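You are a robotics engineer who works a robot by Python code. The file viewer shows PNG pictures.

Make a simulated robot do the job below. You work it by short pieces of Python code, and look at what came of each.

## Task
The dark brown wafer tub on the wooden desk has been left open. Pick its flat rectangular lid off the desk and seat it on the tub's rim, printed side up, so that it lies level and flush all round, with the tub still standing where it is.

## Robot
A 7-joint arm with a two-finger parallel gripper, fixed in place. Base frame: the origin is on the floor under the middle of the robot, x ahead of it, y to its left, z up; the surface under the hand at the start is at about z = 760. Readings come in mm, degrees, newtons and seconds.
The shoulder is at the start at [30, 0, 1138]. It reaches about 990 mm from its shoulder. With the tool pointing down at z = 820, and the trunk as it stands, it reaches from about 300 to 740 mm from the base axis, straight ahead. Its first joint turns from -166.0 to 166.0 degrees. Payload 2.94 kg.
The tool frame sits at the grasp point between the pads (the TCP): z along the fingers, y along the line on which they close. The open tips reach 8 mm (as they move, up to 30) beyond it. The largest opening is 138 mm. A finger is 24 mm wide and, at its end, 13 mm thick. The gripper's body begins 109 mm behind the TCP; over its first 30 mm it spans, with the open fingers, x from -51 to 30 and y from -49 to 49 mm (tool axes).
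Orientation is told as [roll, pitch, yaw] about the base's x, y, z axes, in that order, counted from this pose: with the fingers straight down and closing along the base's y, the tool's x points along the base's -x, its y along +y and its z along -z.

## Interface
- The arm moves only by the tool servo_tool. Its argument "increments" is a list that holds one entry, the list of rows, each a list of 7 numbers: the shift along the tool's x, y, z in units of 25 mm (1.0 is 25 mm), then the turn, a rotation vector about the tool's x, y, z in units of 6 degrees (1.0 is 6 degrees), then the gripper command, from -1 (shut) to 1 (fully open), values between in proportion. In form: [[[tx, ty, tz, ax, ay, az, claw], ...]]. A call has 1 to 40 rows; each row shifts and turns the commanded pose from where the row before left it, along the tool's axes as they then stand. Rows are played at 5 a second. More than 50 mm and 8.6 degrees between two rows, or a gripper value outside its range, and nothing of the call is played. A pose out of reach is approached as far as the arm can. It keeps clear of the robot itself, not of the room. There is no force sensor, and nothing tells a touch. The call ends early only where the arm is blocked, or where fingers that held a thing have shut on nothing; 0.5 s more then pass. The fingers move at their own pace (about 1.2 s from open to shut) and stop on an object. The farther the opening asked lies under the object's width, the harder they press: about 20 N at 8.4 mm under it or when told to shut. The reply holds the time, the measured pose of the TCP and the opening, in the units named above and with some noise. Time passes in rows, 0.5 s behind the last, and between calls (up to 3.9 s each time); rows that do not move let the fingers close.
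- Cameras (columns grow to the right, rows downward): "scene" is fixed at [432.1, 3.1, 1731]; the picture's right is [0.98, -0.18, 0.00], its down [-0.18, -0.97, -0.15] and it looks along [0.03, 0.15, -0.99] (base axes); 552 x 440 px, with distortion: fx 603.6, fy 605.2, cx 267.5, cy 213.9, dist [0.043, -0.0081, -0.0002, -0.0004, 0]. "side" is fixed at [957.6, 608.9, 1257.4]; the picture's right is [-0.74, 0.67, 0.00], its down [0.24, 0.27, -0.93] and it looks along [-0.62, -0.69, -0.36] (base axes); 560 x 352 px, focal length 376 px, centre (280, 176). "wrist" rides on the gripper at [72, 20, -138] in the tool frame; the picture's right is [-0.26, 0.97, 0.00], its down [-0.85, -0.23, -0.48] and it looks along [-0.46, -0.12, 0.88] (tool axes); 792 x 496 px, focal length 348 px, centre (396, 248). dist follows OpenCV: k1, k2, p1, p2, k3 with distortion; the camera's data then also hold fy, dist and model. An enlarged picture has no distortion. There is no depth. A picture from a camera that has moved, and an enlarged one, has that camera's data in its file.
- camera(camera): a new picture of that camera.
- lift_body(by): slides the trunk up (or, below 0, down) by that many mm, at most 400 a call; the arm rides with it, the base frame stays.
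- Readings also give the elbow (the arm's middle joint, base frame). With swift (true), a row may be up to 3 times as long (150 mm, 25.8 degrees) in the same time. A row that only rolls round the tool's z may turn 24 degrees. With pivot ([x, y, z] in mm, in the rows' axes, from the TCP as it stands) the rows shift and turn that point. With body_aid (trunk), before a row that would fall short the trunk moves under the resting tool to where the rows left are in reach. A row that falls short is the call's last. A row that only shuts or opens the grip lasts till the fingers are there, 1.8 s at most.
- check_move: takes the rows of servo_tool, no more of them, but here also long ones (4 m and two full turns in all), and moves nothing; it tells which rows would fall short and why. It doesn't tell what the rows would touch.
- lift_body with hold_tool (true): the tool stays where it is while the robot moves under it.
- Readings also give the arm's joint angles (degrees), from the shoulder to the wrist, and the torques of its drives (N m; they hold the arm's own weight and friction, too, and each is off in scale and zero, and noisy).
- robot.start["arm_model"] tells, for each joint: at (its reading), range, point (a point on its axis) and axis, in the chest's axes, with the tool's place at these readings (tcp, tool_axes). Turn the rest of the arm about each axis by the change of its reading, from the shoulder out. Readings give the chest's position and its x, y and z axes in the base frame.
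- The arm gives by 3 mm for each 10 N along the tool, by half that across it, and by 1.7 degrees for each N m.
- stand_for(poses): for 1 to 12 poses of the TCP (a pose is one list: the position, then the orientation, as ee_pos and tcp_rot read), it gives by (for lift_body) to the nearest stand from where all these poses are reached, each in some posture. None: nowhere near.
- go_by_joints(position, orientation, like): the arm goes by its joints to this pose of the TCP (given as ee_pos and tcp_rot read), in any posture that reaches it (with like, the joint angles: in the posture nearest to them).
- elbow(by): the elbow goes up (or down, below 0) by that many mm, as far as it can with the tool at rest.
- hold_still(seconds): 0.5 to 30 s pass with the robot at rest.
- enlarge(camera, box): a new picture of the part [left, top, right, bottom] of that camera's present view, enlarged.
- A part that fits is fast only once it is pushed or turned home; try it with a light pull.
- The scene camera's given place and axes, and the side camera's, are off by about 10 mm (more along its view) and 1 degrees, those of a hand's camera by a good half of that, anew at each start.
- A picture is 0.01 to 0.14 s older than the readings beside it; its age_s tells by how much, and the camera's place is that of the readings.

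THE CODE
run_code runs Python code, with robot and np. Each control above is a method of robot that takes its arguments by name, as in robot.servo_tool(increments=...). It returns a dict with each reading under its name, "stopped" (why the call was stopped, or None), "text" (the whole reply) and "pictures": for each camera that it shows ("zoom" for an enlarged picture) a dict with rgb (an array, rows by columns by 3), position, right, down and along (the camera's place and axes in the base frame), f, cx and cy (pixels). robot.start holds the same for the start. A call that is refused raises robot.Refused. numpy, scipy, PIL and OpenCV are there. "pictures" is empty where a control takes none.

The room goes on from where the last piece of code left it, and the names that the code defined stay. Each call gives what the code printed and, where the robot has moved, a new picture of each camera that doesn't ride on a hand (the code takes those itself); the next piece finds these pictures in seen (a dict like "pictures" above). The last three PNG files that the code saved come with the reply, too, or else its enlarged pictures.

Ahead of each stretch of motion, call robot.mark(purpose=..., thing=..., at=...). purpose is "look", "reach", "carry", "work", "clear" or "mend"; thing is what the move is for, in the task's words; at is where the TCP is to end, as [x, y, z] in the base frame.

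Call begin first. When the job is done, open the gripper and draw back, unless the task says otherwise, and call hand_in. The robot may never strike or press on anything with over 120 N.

Request:
begin()

```text
The code runs in /workdir/runs/start0.
clock: 0.0
ee_pos: [486.9, 156.8, 1225.1]
tcp_rot: [0.0, 0.0, 0.0]
gripper_width: 137.9
joint angles: [-6.4, 16.4, 16.7, 76.0, -4.7, 88.2, 22.6]
joint torques: [-0.58, -15.34, 0.57, -8.11, 0.19, -0.08, -0.03]
elbow: [160.4, 26.0, 1474.2]
trunk travel left (down, up): [-359.0, 95.0]
chest position: [0.6, -0.1, 1138.0]
chest axes: [[1.0, 0.0004, 0.0], [-0.0004, 1.0, 0.0], [0.0, 0.0, 1.0]]
at 0 s; pictures: scene, side
```

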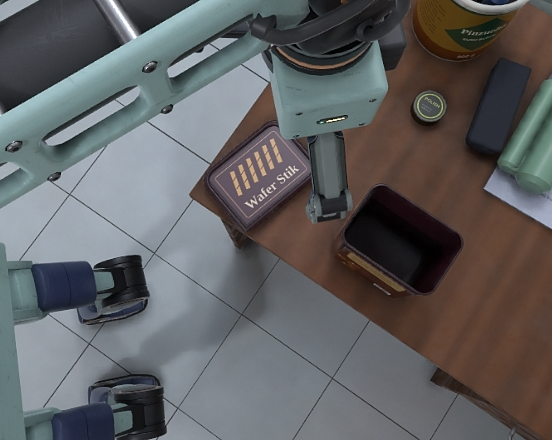

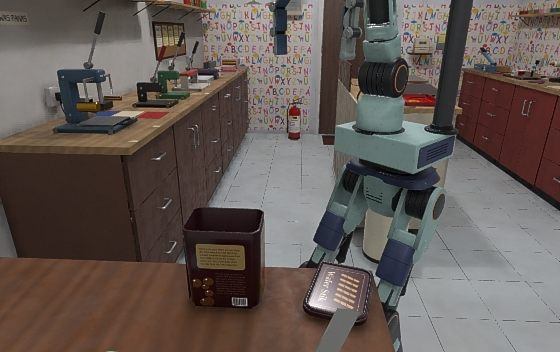

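```python
print(robot.start.keys())
print(robot.start['arm_model'])
from PIL import Image
import pickle
def sv(p,name):
    Image.fromarray(np.asarray(p['rgb']).astype(np.uint8)).save(name)
def info(p): return {k:(np.round(v,4).tolist() if not isinstance(v,str) else v) for k,v in p.items() if k!='rgb'}
z1=robot.enlarge(camera='scene',box=[190,105,330,245])['pictures']['zoom']; sv(z1,'z1.png'); print(info(z1), z1['rgb'].shape)
z2=robot.enlarge(camera='scene',box=[325,170,475,310])['pictures']['zoom']; sv(z2,'z2.png'); print(info(z2))
w0=robot.camera(camera='wrist')['pictures']['wrist']; sv(w0,'w0.png'); print(info(w0))
```

```text
dict_keys(['stopped', 'text', 'clock', 'ee_pos', 'tcp_rot', 'gripper_width', 'joint angles', 'joint torques', 'elbow', 'trunk travel left (down, up)', 'chest position', 'chest axes', 'pictures', 'arm_model'])
{'at': [-6.41, 16.41, 16.7, 76.02, -4.7, 88.21, 22.61], 'range': [[-164.0, 164.0], [-84.0, 118.0], [-147.0, 147.0], [2.0, 147.0], [-164.0, 164.0], [-115.0, 115.0], [-172.0, 172.0]], 'point': [[30.0, 0.0, -140.0], [30.0, 0.0, 0.0], [60.3, 3.4, 103.6], [161.2, 24.6, 336.1], [266.6, 65.5, 366.7], [486.2, 156.9, 359.3], [486.3, 156.9, 289.3]], 'axis': [[0.0, 0.0, -1.0], [-0.1116, 0.9938, 0.0], [0.2808, 0.0315, 0.9592], [-0.3808, 0.9211, 0.0812], [0.9227, 0.3842, -0.0309], [-0.3844, 0.9232, -0.0007], [0.0006, -0.0005, -1.0]], 'slides': [False, False, False, False, False, False, False], 'tcp': [486.4, 156.8, 87.3], 'tool_axes': [[-1.0, 0.0, -0.0006], [0.0, 1.0, -0.0005], [0.0006, -0.0005, -1.0]]}
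{'position': [432.1, 3.1, 1731.0], 'right': [0.9832, -0.1823, 0.0], 'down': [-0.1801, -0.9714, -0.1546], 'along': [0.0282, 0.152, -0.988], 'f': 1916.4, 'cx': 299.6, 'cy': 344.3, 'age_s': 0.046} (443, 552, 3)
{'position': [432.1, 3.1, 1731.0], 'right': [0.9832, -0.1823, 0.0], 'down': [-0.1801, -0.9714, -0.1546], 'along': [0.0282, 0.152, -0.988], 'f': 1916.4, 'cx': -143.2, 'cy': 138.9, 'age_s': 0.046}
{'position': [412.5, 176.4, 1364.6], 'right': [0.262, 0.9651, 0.0004], 'down': [0.849, -0.2306, 0.4755], 'along': [0.4589, -0.1242, -0.8797], 'f': 348.3, 'cx': 396.0, 'cy': 248.0, 'age_s': 0.013}
at 0 s; pictures: z1.png, z2.png, w0.png
```

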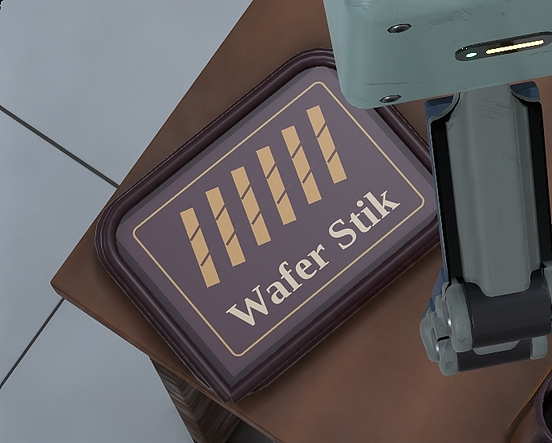

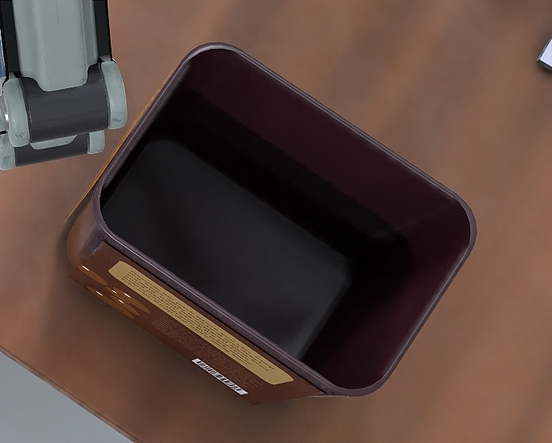

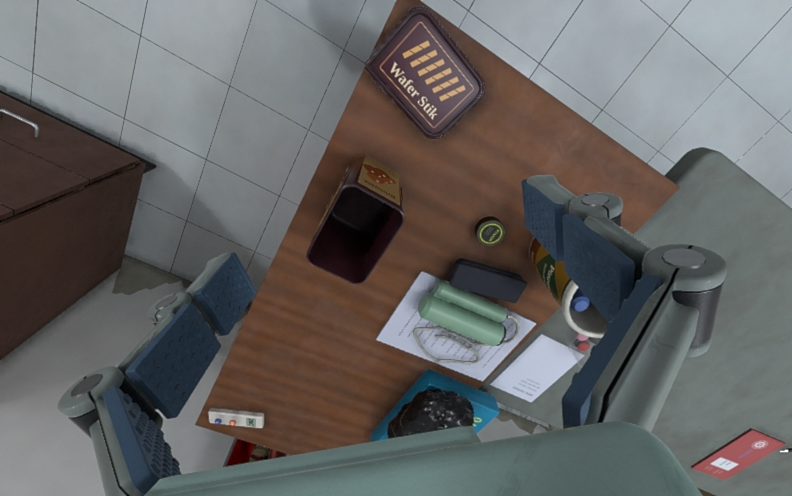

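```python
z3=robot.enlarge(camera='side',box=[290,250,390,335])['pictures']['zoom']; sv(z3,'z3.png'); print(info(z3), z3['rgb'].shape)
z4=robot.enlarge(camera='side',box=[165,195,290,320])['pictures']['zoom']; sv(z4,'z4.png'); print(info(z4))
z5=robot.enlarge(camera='wrist',box=[350,0,510,150])['pictures']['zoom']; sv(z5,'z5.png'); print(info(z5))
```

```text
{'position': [957.6, 608.9, 1257.4], 'right': [-0.7448, 0.6673, 0.0], 'down': [0.2423, 0.2704, -0.9318], 'along': [-0.6218, -0.6939, -0.363], 'f': 1556.9, 'cx': 31.5, 'cy': -306.4, 'age_s': 0.04} (352, 560, 3)
{'position': [957.6, 608.9, 1257.4], 'right': [-0.7448, 0.6673, 0.0], 'down': [0.2423, 0.2704, -0.9318], 'along': [-0.6218, -0.6939, -0.363], 'f': 1058.7, 'cx': 427.8, 'cy': -53.5, 'age_s': 0.04}
{'position': [412.5, 176.4, 1364.6], 'right': [0.262, 0.9651, 0.0004], 'down': [0.849, -0.2306, 0.4755], 'along': [0.4589, -0.1242, -0.8797], 'f': 1151.8, 'cx': 283.6, 'cy': 820.1, 'age_s': 0.013}
at 0 s; pictures: z3.png, z4.png, z5.png
```

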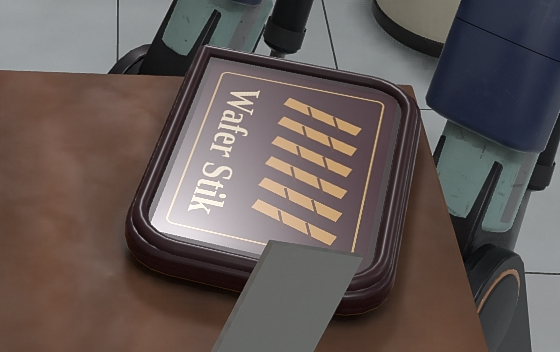

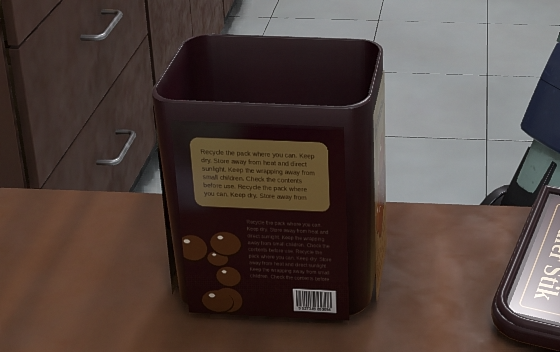

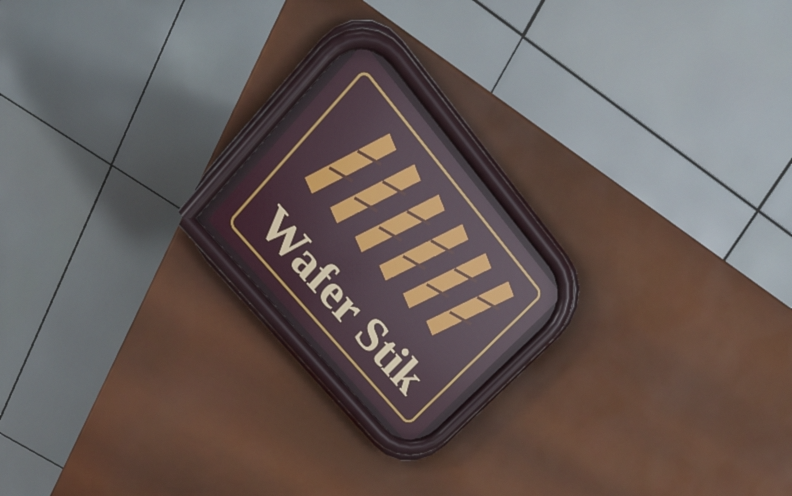

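```python
import cv2
from scipy.spatial.transform import Rotation as Rot
from scipy.optimize import least_squares
SZ={'scene':(552,440,603.6,267.5,213.9),'side':(560,352,376,280,176),'wrist':(792,496,348.3,396,248)}
def mosaic(cam,box,k=6):
    W,H,f,cx,cy=SZ[cam]
    l,t,r,b=box
    F=f*k; CX=(cx-l)*k; CY=(cy-t)*k
    ow,oh=int((r-l)*k),int((b-t)*k)
    acc=np.zeros((oh,ow,3)); wt=np.zeros((oh,ow))
    tw,th=W/k,H/k
    nx=max(1,int(np.ceil((r-l-tw)/(tw*0.85)))+1); ny=max(1,int(np.ceil((b-t-th)/(th*0.85)))+1)
    ps=[]
    for x in (np.linspace(l,r-tw,nx) if nx>1 else [(l+r-tw)/2]):
        for y in (np.linspace(t,b-th,ny) if ny>1 else [(t+b-th)/2]):
            x=min(max(x,0),W-tw); y=min(max(y,0),H-th)
            p=robot.enlarge(camera=cam,box=[int(round(x)),int(round(y)),int(round(x+tw)),int(round(y+th))])['pictures']['zoom']
            s=F/p['f']
            M=np.array([[s,0,CX-s*p['cx']+0.5*s-0.5],[0,s,CY-s*p['cy']+0.5*s-0.5]])
            im=np.asarray(p['rgb']).astype(np.float32)
            m=np.zeros(im.shape[:2],np.float32); m[1:-1,1:-1]=1
            m=cv2.distanceTransform(m.astype(np.uint8),cv2.DIST_L2,3)+1e-3
            mm=cv2.warpAffine(m,M,(ow,oh)); ii=cv2.warpAffine(im,M,(ow,oh),flags=cv2.INTER_CUBIC,borderMode=cv2.BORDER_REPLICATE)
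            acc+=ii*mm[...,None]; wt+=mm; ps.append(p)
    out={k_:np.mean([q[k_] for q in ps],axis=0) for k_ in ['position','right','down','along']}
    out.update(rgb=np.clip(acc/np.maximum(wt,1e-6)[...,None],0,255).astype(np.uint8),f=F,cx=CX,cy=CY,cam=cam)
    return out
def gam(im,g=0.6): return (255*(np.asarray(im)/255.)**g).astype(np.uint8)
def svg(p,name,g=0.6): Image.fromarray(gam(p['rgb'],g)).save(name)
sc_l=mosaic('scene',[185,110,325,245]); sd_l=mosaic('side',[295,255,385,335]); w0_l=mosaic('wrist',[355,0,500,145])
sc_t=mosaic('scene',[325,175,475,305]); sd_t=mosaic('side',[175,198,280,318]); w0_t=mosaic('wrist',[295,145,420,290])
svg(sc_l,'a.png');svg(sd_l,'b.png');svg(w0_l,'c.png')
```

```text
at 0 s; pictures: a.png, b.png, c.png
```

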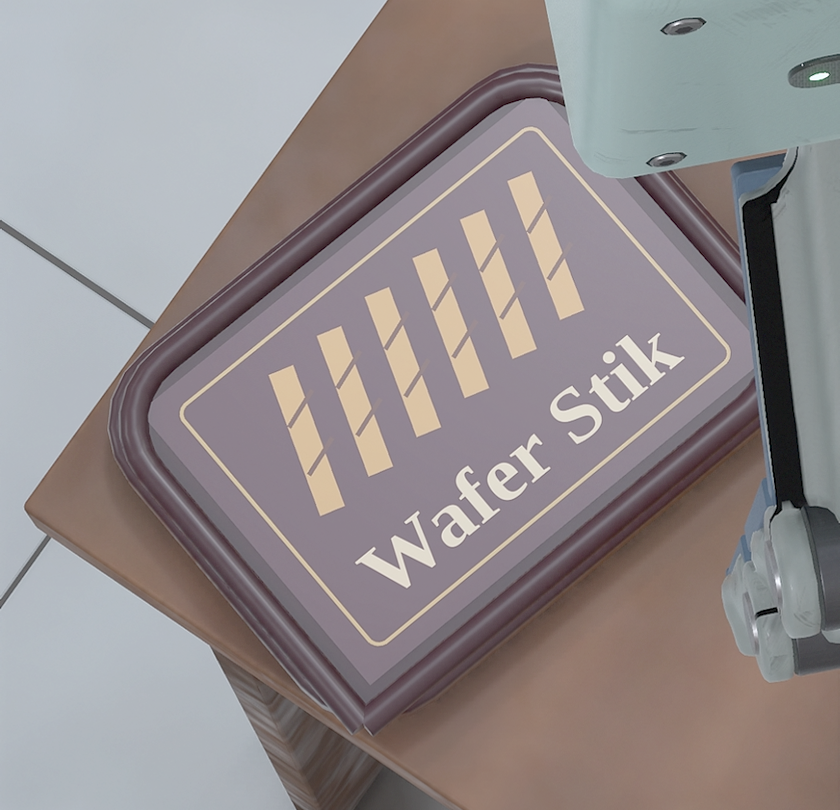

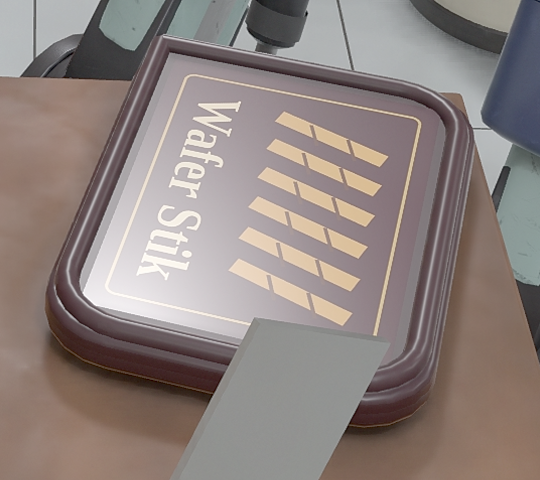

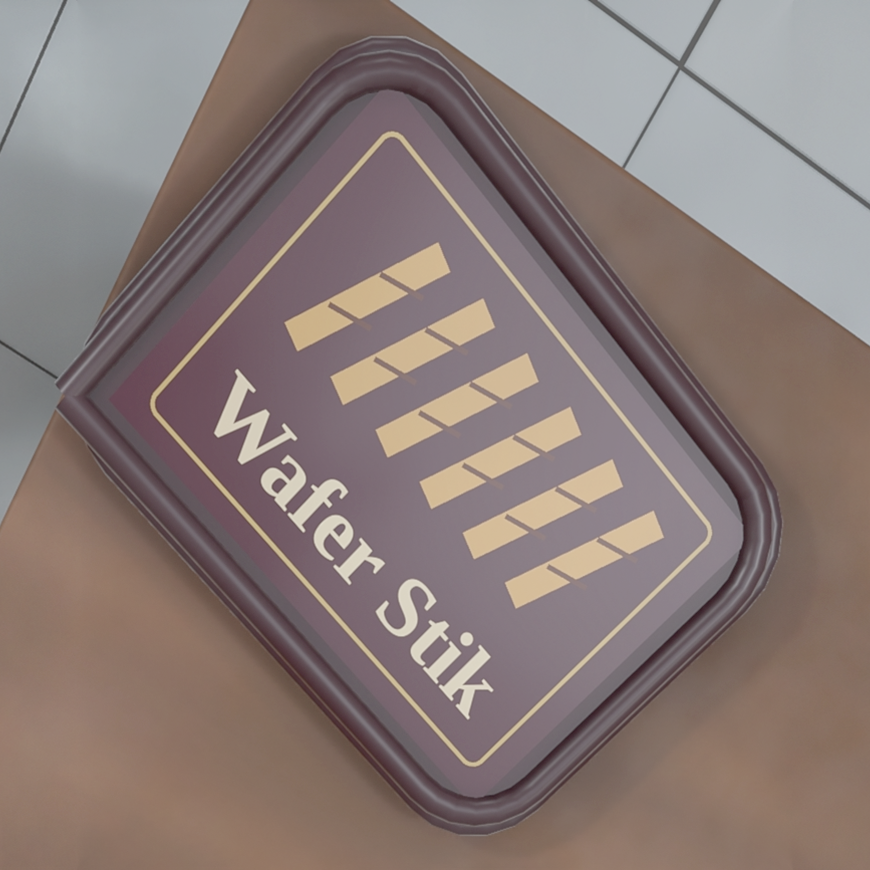

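```python
svg(sc_t,'a2.png');svg(sd_t,'b2.png');svg(w0_t,'c2.png')
```

```text
at 0 s; pictures: a2.png, b2.png, c2.png
```

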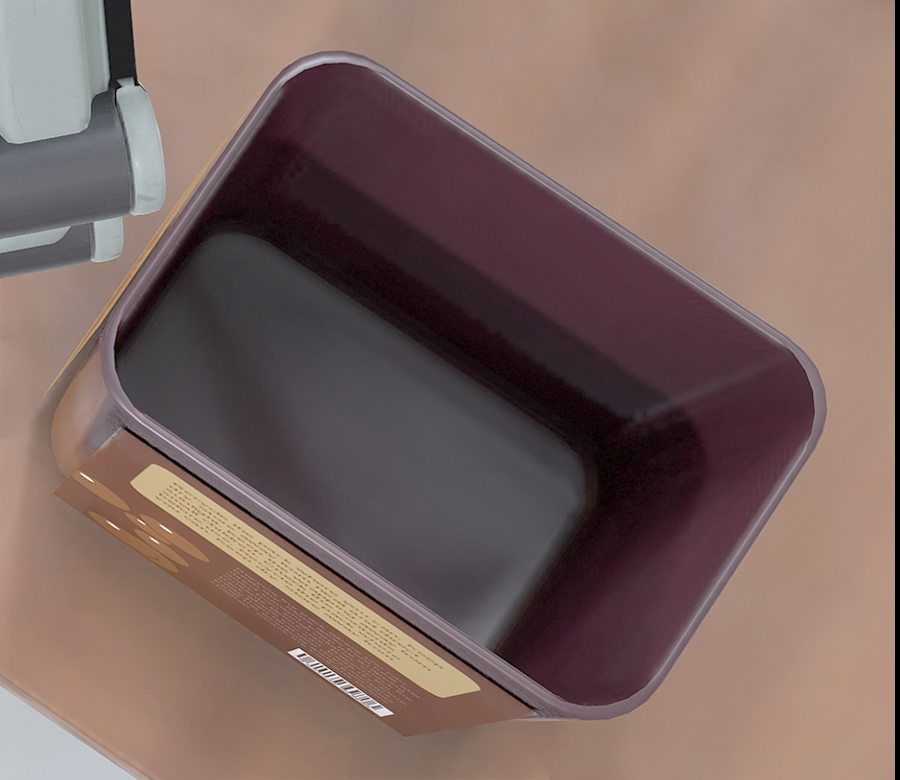

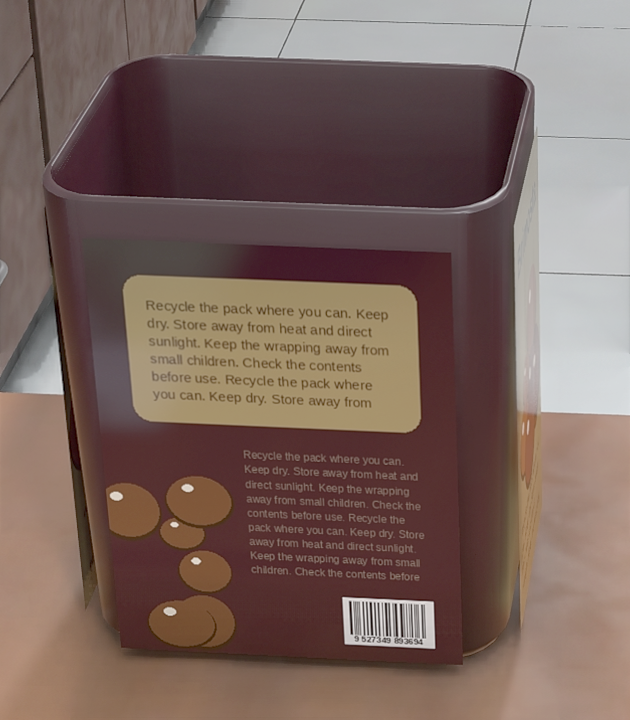

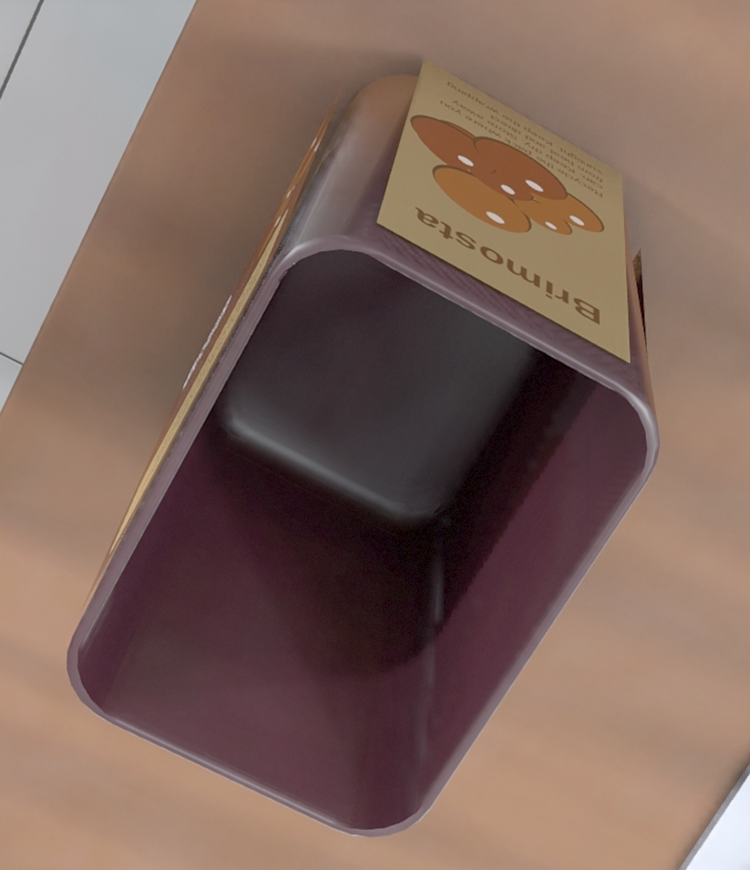

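```python
def camRt(p):
    R=np.array([p['right'],p['down'],p['along']],float).T
    U,_,Vt=np.linalg.svd(R); return U@Vt, np.array(p['position'],float)
def ray(p,uv,Rt=None):
    R,t=Rt or camRt(p); uv=np.atleast_2d(np.array(uv,float))
    d=np.c_[(uv[:,0]+.5-p['cx'])/p['f'],(uv[:,1]+.5-p['cy'])/p['f'],np.ones(len(uv))]@R.T
    return t,d/np.linalg.norm(d,axis=1)[:,None]
def onz(p,uv,z,Rt=None):
    t,d=ray(p,uv,Rt); return t+d*((z-t[2])/d[:,2])[:,None]
def proj(p,X,Rt=None):
    R,t=Rt or camRt(p); q=(np.atleast_2d(X)-t)@R
    return np.c_[q[:,0]/q[:,2]*p['f']+p['cx']-.5,q[:,1]/q[:,2]*p['f']+p['cy']-.5]
def tri(obs):
    A=np.zeros((3,3));b=np.zeros(3)
    for p,uv in obs:
        t,d=ray(p,uv); M=np.eye(3)-np.outer(d[0],d[0]); A+=M;b+=M@t
    return np.linalg.solve(A,b)
S_sc=[(269,373),(294,364),(343,507),(319,516),(507,180),(531,171),(584,310),(559,319)]
S_w0=[(439,242),(451,272),(297,351),(284,322),(654,511),(664,537),(515,608),(505,582)]
S_sd=[(389,156),(380,167),(275,123),(284,112),(352,313),(342,326),(228,270),(238,258)]
np.set_printoptions(precision=2,suppress=True,linewidth=150)
for a,b,c in zip(S_sc,S_w0,S_sd):
    print(tri([(sc_l,a),(w0_l,b),(sd_l,c)]),tri([(w0_l,b),(sd_l,c)]),tri([(sc_l,a),(sd_l,c)]))
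print('desk corner',tri([(sc_l,(24,508)),(sd_l,(461,93))]))
print(onz(w0_l,[(56,386),(320,65),(455,62),(762,460),(757,605),(530,815),(410,810),(100,470)],770))
for z in (880,900,920):
    print(z)
    print(onz(sc_t,[(300,58),(822,380),(620,715),(103,380)],z))
    print(onz(w0_t,[(655,425),(395,835),(72,690),(305,242)],z))
    print(onz(sd_t,[(495,207),(48,188),(145,58),(527,73)],z))
```

```text
[404.45 231.75 769.27] [398.96 231.57 766.66] [407.86 234.   771.65]
[411.46 233.15 768.97] [405.97 233.05 766.42] [414.87 235.36 771.4 ]
[417.78 192.06 768.01] [412.6  191.93 765.71] [420.83 194.23 770.09]
[410.92 190.58 768.61] [405.61 190.34 766.15] [414.1  192.81 770.72]
[477.66 272.62 769.23] [472.26 272.32 766.47] [481.18 274.99 772.46]
[484.51 274.05 768.98] [479.09 273.78 766.24] [488.04 276.39 772.28]
[491.18 233.06 769.13] [485.67 232.68 766.39] [494.67 235.54 772.25]
[484.24 231.7  769.28] [478.84 231.28 766.56] [487.71 234.11 772.31]
desk corner [334.55 213.69 751.84]
[[406.04 128.97 770.  ]
 [358.35 209.59 770.  ]
 [366.13 240.52 770.  ]
 [469.25 298.   770.  ]
 [503.06 291.63 770.  ]
 [539.98 223.26 770.  ]
 [530.02 191.65 770.  ]
 [427.14 134.06 770.  ]]
880
[[616.22 147.54 880.  ]
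 [721.27  49.13 880.  ]
 [656.84 -18.76 880.  ]
 [554.19  80.11 880.  ]]
[[615.54 134.36 880.  ]
 [716.53  33.15 880.  ]
 [649.1  -36.11 880.  ]
 [547.42  65.17 880.  ]]
[[551.95  89.18 880.  ]
 [656.38 -21.52 880.  ]
 [580.48 -86.94 880.  ]
 [480.8   19.4  880.  ]]
900
[[611.89 144.15 900.  ]
 [714.47  48.05 900.  ]
 [651.55 -18.25 900.  ]
 [551.32  78.3  900.  ]]
[[607.16 136.1  900.  ]
 [703.99  39.06 900.  ]
 [639.34 -27.34 900.  ]
 [541.85  69.76 900.  ]]
[[573.44 116.72 900.  ]
 [672.35  11.89 900.  ]
 [600.47 -50.07 900.  ]
 [506.07  50.64 900.  ]]
920
[[607.57 140.75 920.  ]
 [707.68  46.97 920.  ]
 [646.27 -17.73 920.  ]
 [548.45  76.49 920.  ]]
[[598.78 137.83 920.  ]
 [691.44  44.98 920.  ]
 [629.57 -18.57 920.  ]
 [536.28  74.35 920.  ]]
[[594.94 144.26 920.  ]
 [688.31  45.3  920.  ]
 [620.45 -13.19 920.  ]
 [531.33  81.88 920.  ]]
at 0 s; pictures: none, as the robot has not moved
```

```python
def Rtool(rpy): return Rot.from_euler('xyz',rpy,degrees=True).as_matrix()@np.diag([-1.,1,-1])
state={'p':np.array(robot.start['ee_pos'],float),'R':Rtool(robot.start['tcp_rot']),'g':1.0}
def rows_from(poses,grips):
    p,R=state['p'].copy(),state['R'].copy(); rows=[]
    for (q,Q),g in zip(poses,grips):
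        rows.append([*(R.T@(q-p)/25),*(Rot.from_matrix(R.T@Q).as_rotvec(degrees=True)/6),g]); p,R=q,Q
    return [[float(x) for x in r] for r in rows]
def line(q,rpy,n,g=None):
    q=np.array(q,float); Q=Rtool(rpy) if np.shape(rpy)==(3,) else rpy
    rv=Rot.from_matrix(Q@state['R'].T).as_rotvec(); g=state['g'] if g is None else g
    u=np.arange(1,n+1)/n; s=u*u*(3-2*u)
    return [(state['p']+(q-state['p'])*a,Rot.from_rotvec(rv*a).as_matrix()@state['R']) for a in s],[state['g']+(g-state['g'])*a for a in s]
def play(poses,grips):
    r=robot.servo_tool(increments=[rows_from(poses,grips)])
    state.update(p=poses[-1][0].copy(),R=poses[-1][1].copy(),g=grips[-1]); print(r['text']); return r
r=robot.camera(camera='wrist'); print(r.keys(), r['text'])
w0_f=mosaic('wrist',[190,0,680,450],3)
sc_f=mosaic('scene',[180,0,552,400],3)
sd_f=mosaic('side',[150,0,420,352],3)
svg(w0_f,'a.png',0.8); svg(sd_f,'b.png',0.8)
P,G=line([448,217,790],[0,0,29],20)
print(robot.check_move(increments=[rows_from(P,G)])['text'])
print(robot.stand_for(poses=[[448,217,775,0,0,29],[614,60,930,0,0,-45],[614,60,1000,0,0,-45],[614,60,1080,0,0,-45]])['text'])
```

```text
dict_keys(['stopped', 'text', 'taken', 'pictures']) taken
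every row is in reach
by: 0.0
at 0 s; pictures: scene, side, a.png, b.png
```

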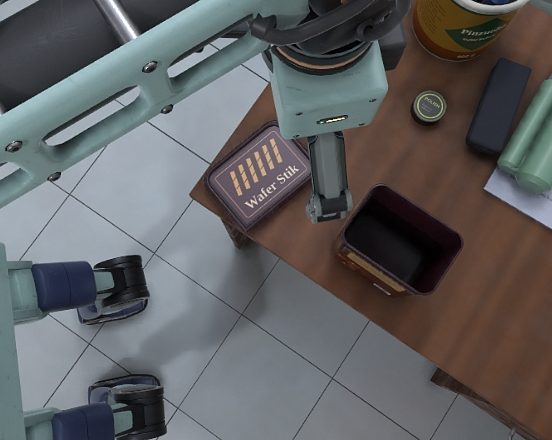

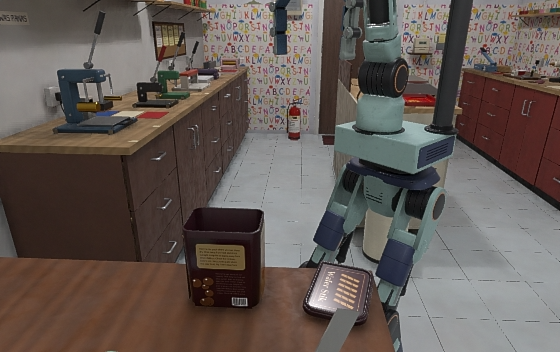

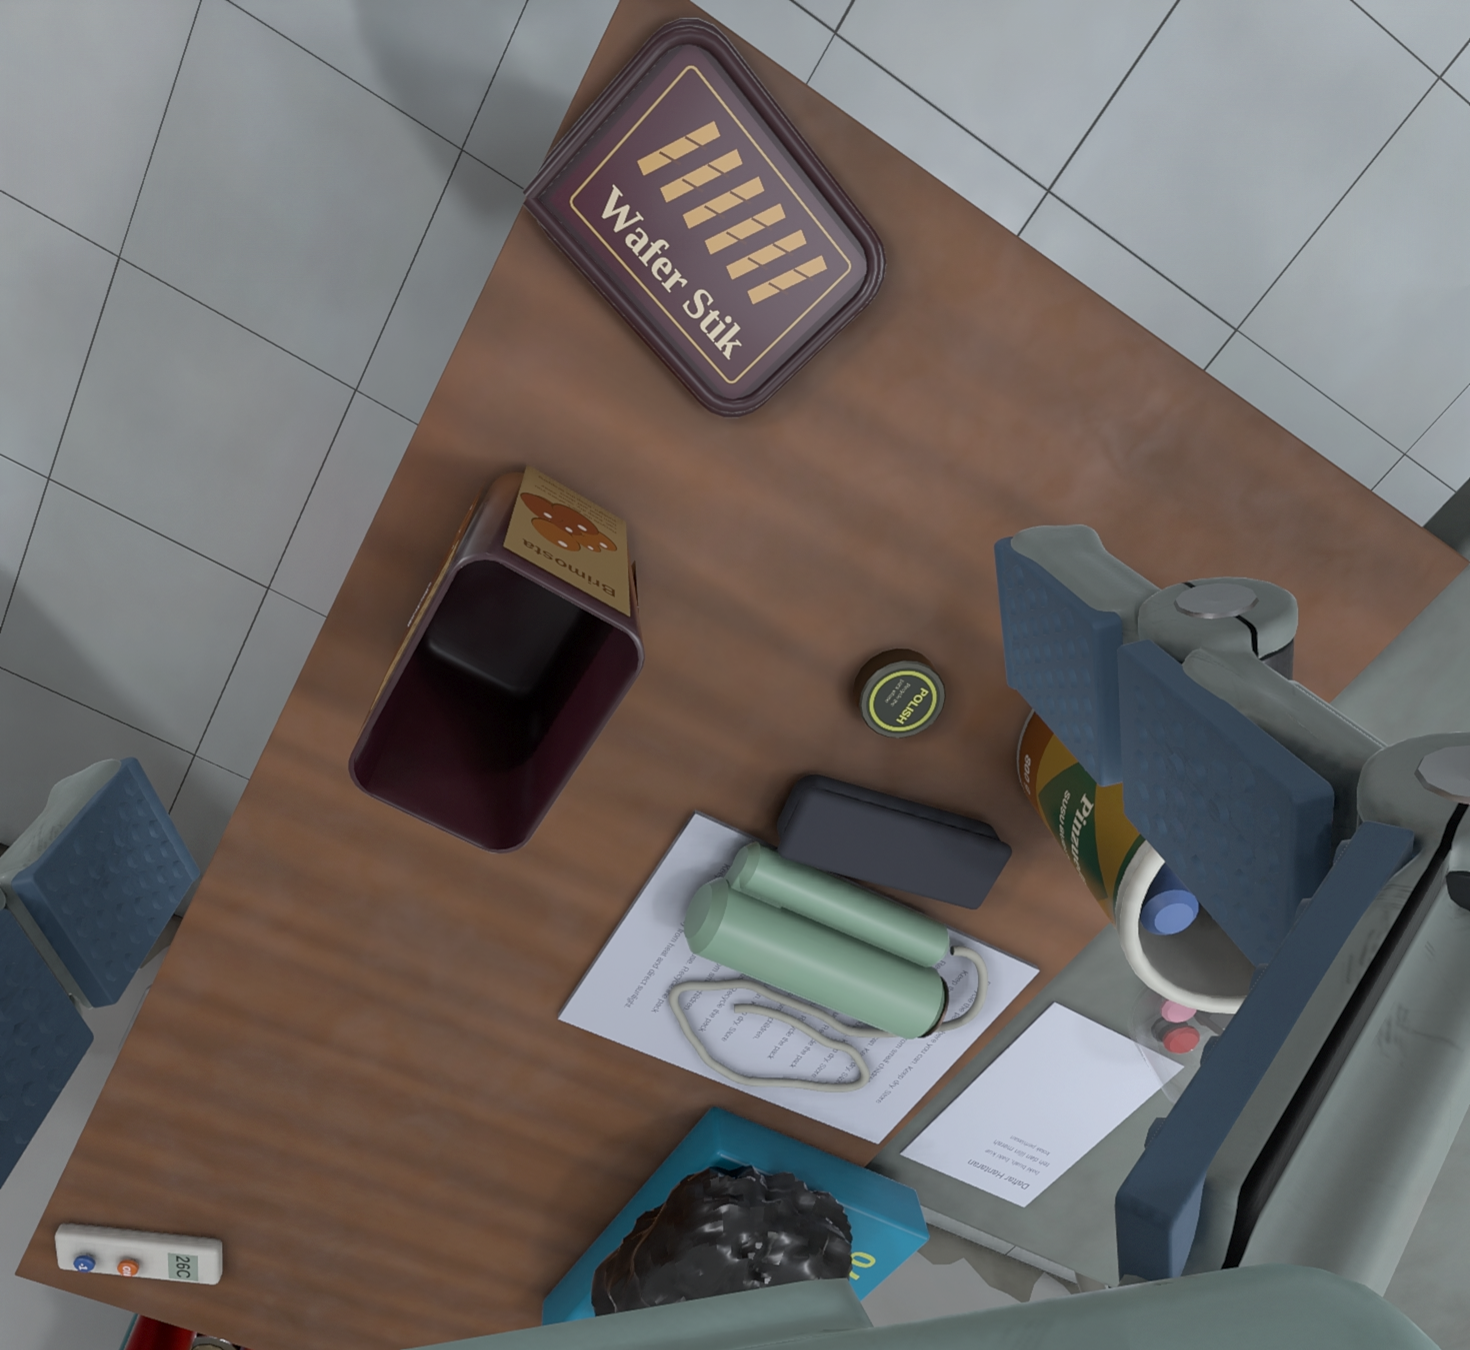

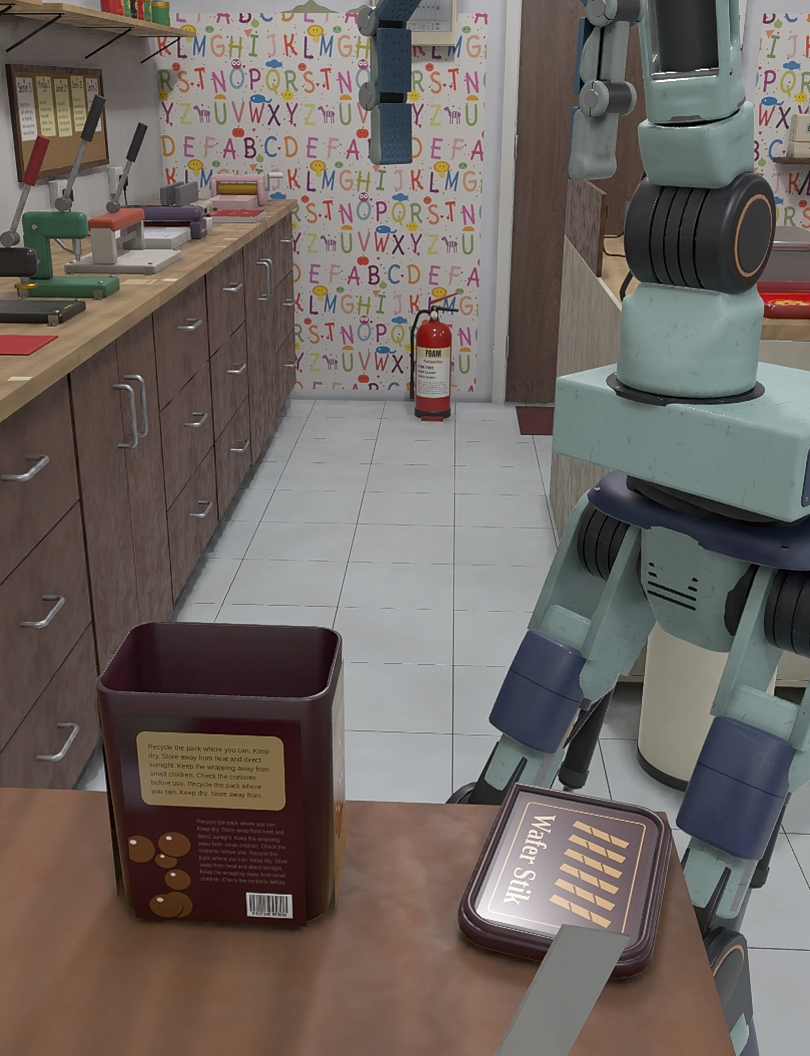

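```python
robot.mark(purpose='reach',thing='flat rectangular lid',at=[446,216,778])
P,G=line([460,196,1010],[0,0,17],12)
r1=play(P,G)
w1_f=mosaic('wrist',[60,0,680,450],3)
sd1_f=mosaic('side',[150,0,420,352],3)
sc1_f=mosaic('scene',[180,0,552,400],3)
svg(w1_f,'a.png',0.7)
print(info(w1_f))
```

```text
clock: 2.9
ee_pos: [459.2, 195.6, 1010.2]
tcp_rot: [0.0, -0.1, 17.0]
gripper_width: 137.9
joint angles: [-9.6, 23.0, 18.6, 103.7, -9.0, 54.5, 15.2]
joint torques: [-0.18, -15.5, 0.84, -7.14, 0.21, -0.2, 0.04]
elbow: [196.8, 38.7, 1455.6]
joints allow a turn about the tool's z of: [170.0, -230.0]
trunk travel left (down, up): [-359.0, 95.0]
chest position: [0.6, -0.1, 1138.0]
chest axes: [[1.0, 0.0, -0.0001], [0.0, 1.0, 0.0], [0.0001, 0.0, 1.0]]
{'position': [382.5, 194.5, 1149.4], 'right': [-0.0285, 0.9996, -0.0011], 'down': [0.877, 0.0255, 0.4799], 'along': [0.4797, 0.0127, -0.8774], 'f': 1044.9, 'cx': 1008, 'cy': 744, 'cam': 'wrist'}
at 3 s; pictures: scene, side, a.png
```

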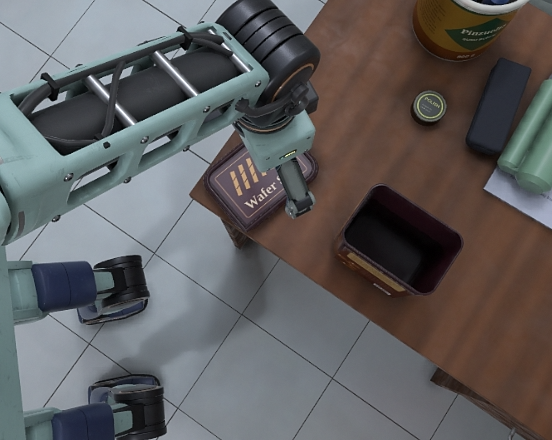

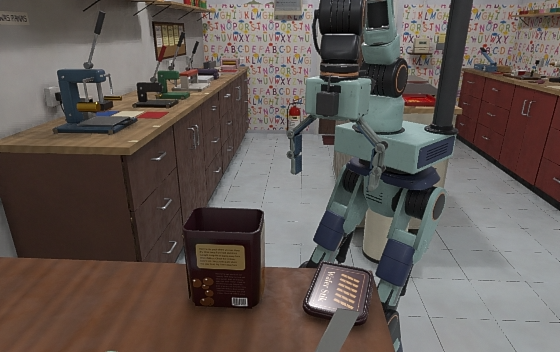

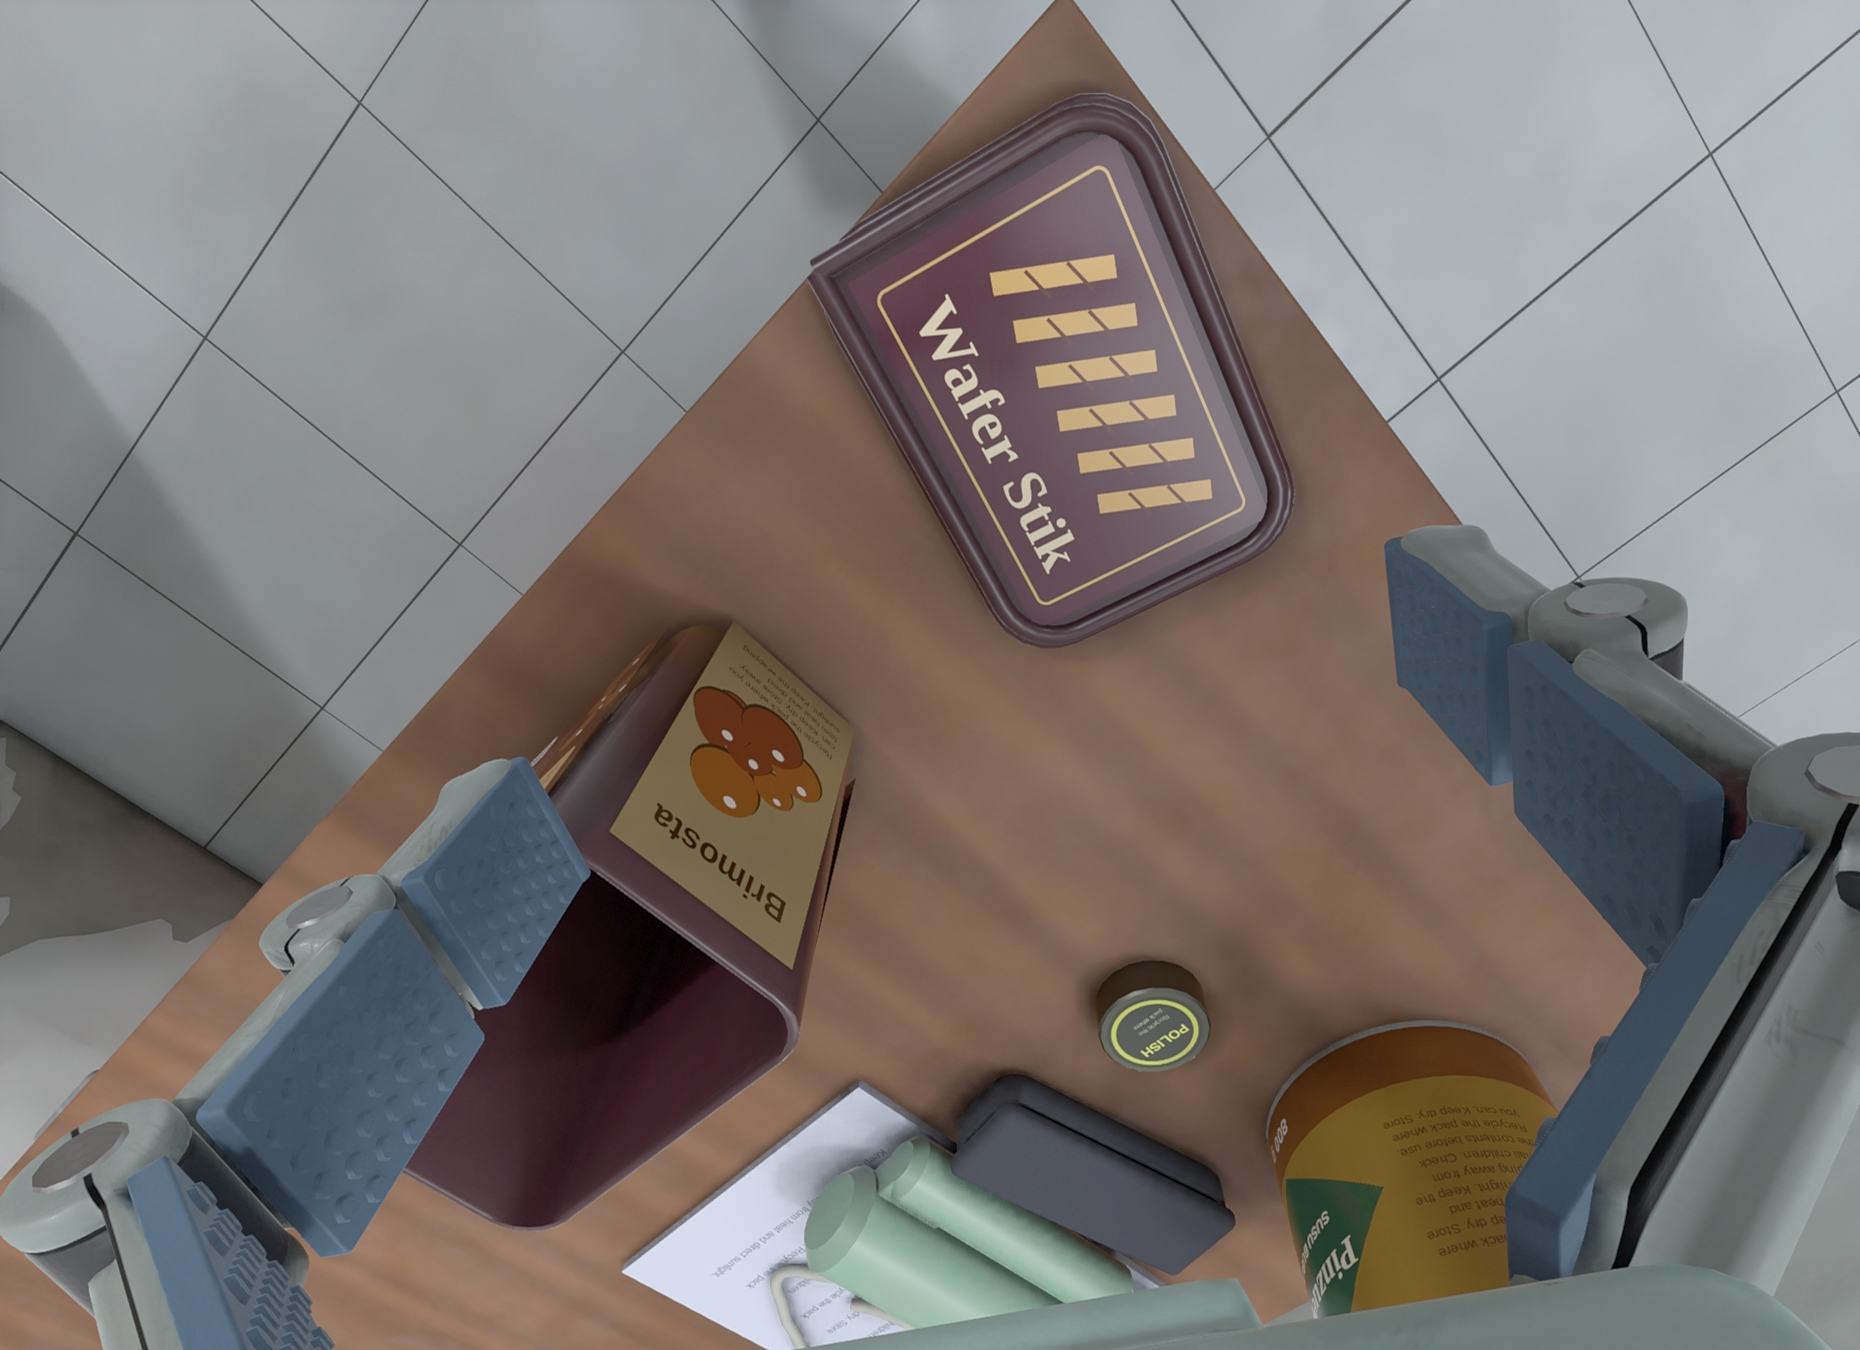

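```python
svg(sc1_f,'a.png',0.7); 
sd1_g=mosaic('side',[275,100,400,200],6); svg(sd1_g,'b.png',0.8)
sc1_g=mosaic('scene',[255,150,347,230],6); svg(sc1_g,'c.png',0.8)
from scipy.ndimage import map_coordinates, gaussian_filter
def edge_fit(ch,a,b,w=3,lo=.15,hi=.85,n=25):
    a=np.array(a,float);b=np.array(b,float);d=(b-a)/np.linalg.norm(b-a);nn=np.array([-d[1],d[0]])
    ss=np.arange(-w,w+.01,.25);pts=[]
    for u in np.linspace(lo,hi,n):
        c=a+(b-a)*u; q=c+ss[:,None]*nn
        v=map_coordinates(ch,[q[:,1],q[:,0]],order=1); g=np.abs(np.gradient(v)); g=np.maximum(g-g.max()*.4,0)
        pts.append(c+nn*(g@ss)/(g.sum()+1e-9))
    vx,vy,x0,y0=cv2.fitLine(np.array(pts,np.float32),cv2.DIST_L1,0,.01,.01).ravel()
    return np.cross([x0,y0,1],[x0+vx,y0+vy,1])
def quad(ch,Q,w=3):
    Q=np.array(Q,float)
    for _ in range(2):
        L=[edge_fit(ch,Q[i],Q[(i+1)%4],w) for i in range(4)]
        Q=np.array([(lambda x:x[:2]/x[2])(np.cross(L[i-1],L[i])) for i in range(4)])
    return Q
X8=onz(w0_l,S_w0,767)[:,:2]
ST=np.vstack([X8[:4]+(X8[4:]-X8[:4])*i/5 for i in range(6)])
def sticks(p,uv,idx=(0,1,2,3,20,21,22,23)):
    Hh,_=cv2.findHomography(ST[list(idx)],np.array(uv,float))
    q=cv2.perspectiveTransform(ST[None],Hh)[0]
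    ch=gaussian_filter(p['rgb'][...,0].astype(float)-p['rgb'][...,2]*0.6,.6)
    return np.vstack([quad(ch,q[4*i:4*i+4]) for i in range(6)])
k_sc=sticks(sc_l,S_sc);k_sd=sticks(sd_l,S_sd);k_w0=sticks(w0_l,S_w0)
k_w1=sticks(w1_f,[(1114,254),(1117,277),(993,296),(990,273),(1211,480),(1212,498),(1100,513),(1097,494)])
for p,k in ((sc_l,k_sc),(sd_l,k_sd),(w0_l,k_w0)):
    Hh,_=cv2.findHomography(k_w1,k); print(np.abs(cv2.perspectiveTransform(k_w1[None],Hh)[0]-k).max())
print(np.array([tri([(w0_l,a),(w1_f,b)]) for a,b in zip(k_w0,k_w1)])[[0,3,20,23]])
F0=[(120,258),(49,479),(355,390),(269,587),(196,754),(461,152),(835,35),(1049,192),(1238,330),(1405,454),(1440,78)]
F1=[(360,102),(205,338),(77,534),(459,545),(322,708),(622,352),(818,120),(1269,136),(1438,380),(1578,578),(1711,154),(1837,395)]
print(onz(w0_f,F0,0)); print(onz(w1_f,F1,0))
```

```text
0.3608592343300643
0.22017878369064192
0.15844370592333235
[[401.79 224.02 826.82]
 [408.24 188.29 811.44]
 [470.22 264.18 801.5 ]
 [476.64 226.28 800.93]]
[[ 337.83 -414.34    0.  ]
 [ 550.99 -629.71    0.  ]
 [ 551.39 -202.08    0.  ]
 [ 763.2  -414.1     0.  ]
 [ 976.68 -627.97    0.  ]
 [ 340.2    12.25    0.  ]
 [ 341.92  440.96    0.  ]
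 [ 556.18  654.45    0.  ]
 [ 768.51  866.77    0.  ]
 [ 980.86 1076.56    0.  ]
 [ 556.13 1079.4     0.  ]]
[[ 342.21 -416.26    0.  ]
 [ 556.89 -632.79    0.  ]
 [ 771.58 -848.52    0.  ]
 [ 772.05 -419.26    0.  ]
 [ 985.68 -634.39    0.  ]
 [ 558.29 -203.2     0.  ]
 [ 344.53   12.92    0.  ]
 [ 345.43  440.99    0.  ]
 [ 561.7   651.81    0.  ]
 [ 774.38  862.52    0.  ]
 [ 348.24  866.15    0.  ]
 [ 564.71 1077.62    0.  ]]
at 3 s; pictures: a.png, b.png, c.png
```

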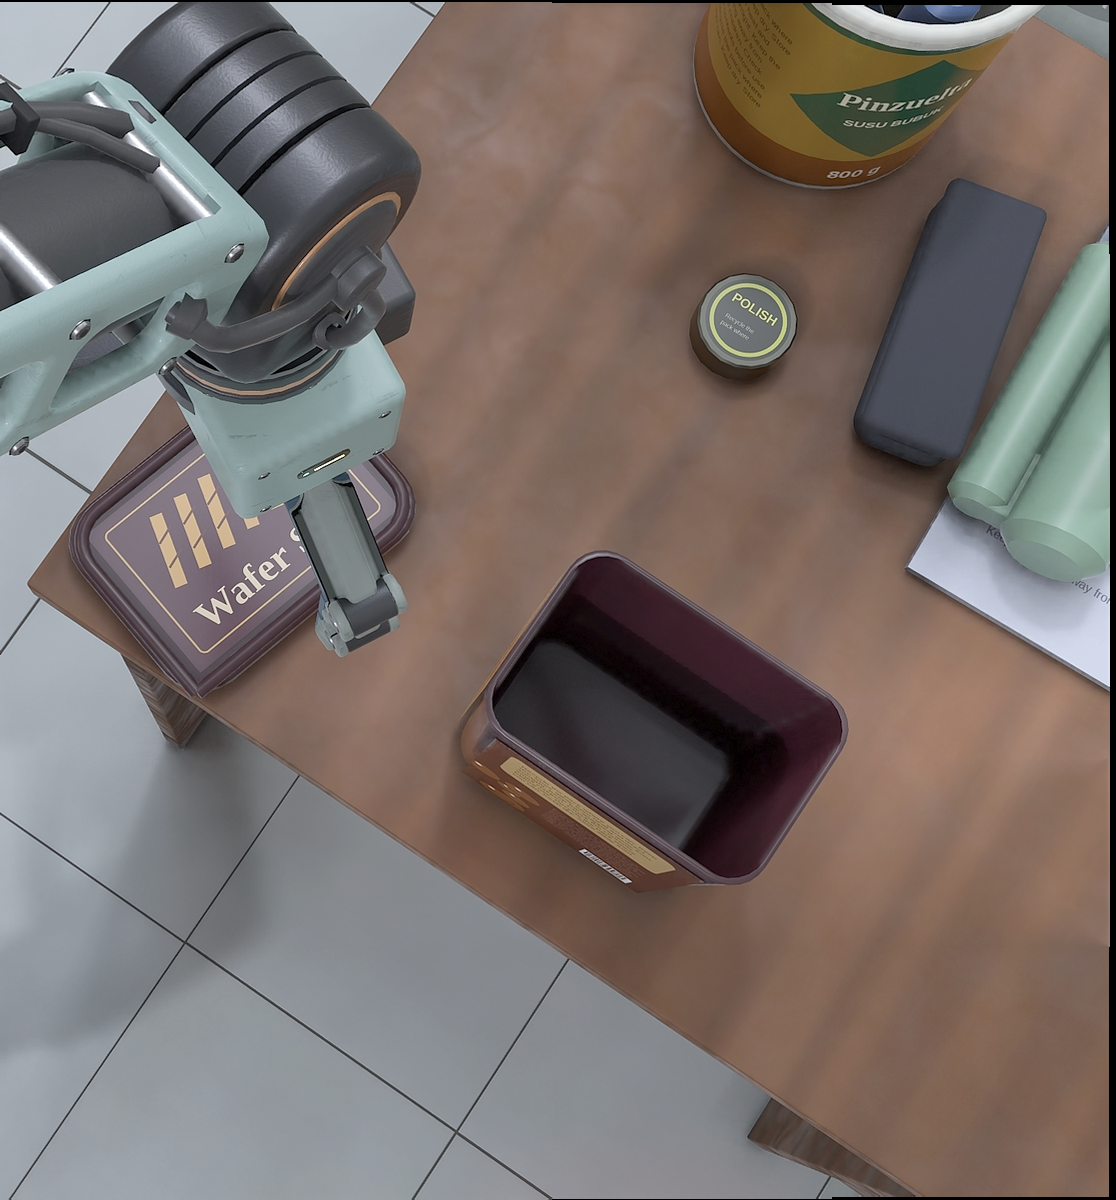

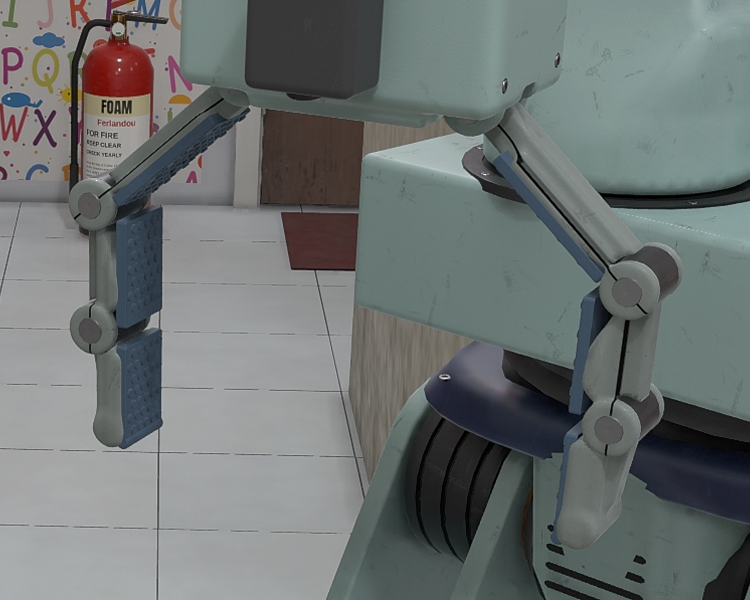

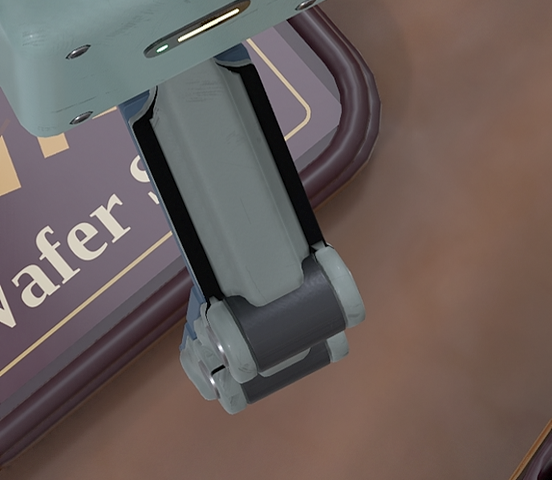

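```python
g0=np.array([342.,12.,np.radians(45),300.])
def grid(g,ij):
    ij=np.atleast_2d(ij).astype(float); c,s=np.cos(g[2]),np.sin(g[2])
    return np.c_[g[0]+g[3]*(c*ij[:,0]-s*ij[:,1]),g[1]+g[3]*(s*ij[:,0]+c*ij[:,1]),np.zeros(len(ij))]
def gidx(X):
    c,s=np.cos(g0[2]),np.sin(g0[2]); d=X[:,:2]-g0[:2]
    return np.c_[d@[c,s],d@[-s,c]]/g0[3]
def ridge(ch,c,d,L=28,w=4):
    d=d/np.linalg.norm(d);nn=np.array([-d[1],d[0]]);ss=np.arange(-w,w+.01,.25);pts=[]
    for u in np.r_[np.linspace(-L,-7,12),np.linspace(7,L,12)]:
        q=c+d*u+ss[:,None]*nn; v=map_coordinates(ch,[q[:,1],q[:,0]],order=1); g=np.maximum(np.median(v)-v-2,0)
        if g.max()>3: pts.append(c+d*u+nn*(g@ss)/g.sum())
    vx,vy,x0,y0=cv2.fitLine(np.array(pts,np.float32),cv2.DIST_L1,0,.01,.01).ravel()
    return np.cross([x0,y0,1],[x0+vx,y0+vy,1])
def floorpts(p,uvs):
    ch=p['rgb'].astype(float).mean(2); out=[]
    f=gidx(onz(p,uvs,0)); ij=np.round(f); print('idx err',np.abs(f-ij).max().round(2))
    for uv,k in zip(uvs,ij):
        q=proj(p,grid(g0,[k,k+[.05,0],k+[0,.05]])); c=np.array(uv,float)
        try:
            x=np.cross(ridge(ch,c,q[1]-q[0]),ridge(ch,c,q[2]-q[0])); x=x[:2]/x[2]
            if np.linalg.norm(x-c)>3: x=c
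        except Exception: x=c
        out.append(x)
    return ij,np.array(out)
for p,v in ((sc_l,'scene'),(sc_t,'scene'),(sc_f,'scene'),(sc1_f,'scene'),(sd_l,'side'),(sd_t,'side'),(sd_f,'side'),(sd1_f,'side'),(sd1_g,'side'),(w0_l,'w0'),(w0_t,'w0'),(w0_f,'w0'),(w1_f,'w1')): p['view']=v
sc1_h=mosaic('scene',[10,140,200,435],3); sc1_h['view']='scene'; svg(sc1_h,'a.png',1)
FL=[(w0_f,*floorpts(w0_f,F0)),(w1_f,*floorpts(w1_f,F1)),(sc1_f,*floorpts(sc1_f,[(185,942),(457,1132)]))]
im=sd_f['rgb'].copy()
ij=np.array([(i,j) for i in range(-14,2) for j in range(-4,4)])
for k,q in zip(ij,proj(sd_f,grid(g0,ij))):
    cv2.circle(im,(int(q[0]),int(q[1])),2,(255,0,0),-1)
Image.fromarray(im[380:830,150:650]).resize((1000,900)).save('b.png')
print(robot.start['ee_pos'],r1['ee_pos'],r1['tcp_rot'],repr(w1_f['position']))
```

```text
idx err 0.02
idx err 0.04
idx err 0.09
[486.9, 156.8, 1225.1] [459.2, 195.6, 1010.2] [0.0, -0.1, 17.0] array([ 382.5,  194.5, 1149.4])
at 3 s; pictures: a.png, b.png
```

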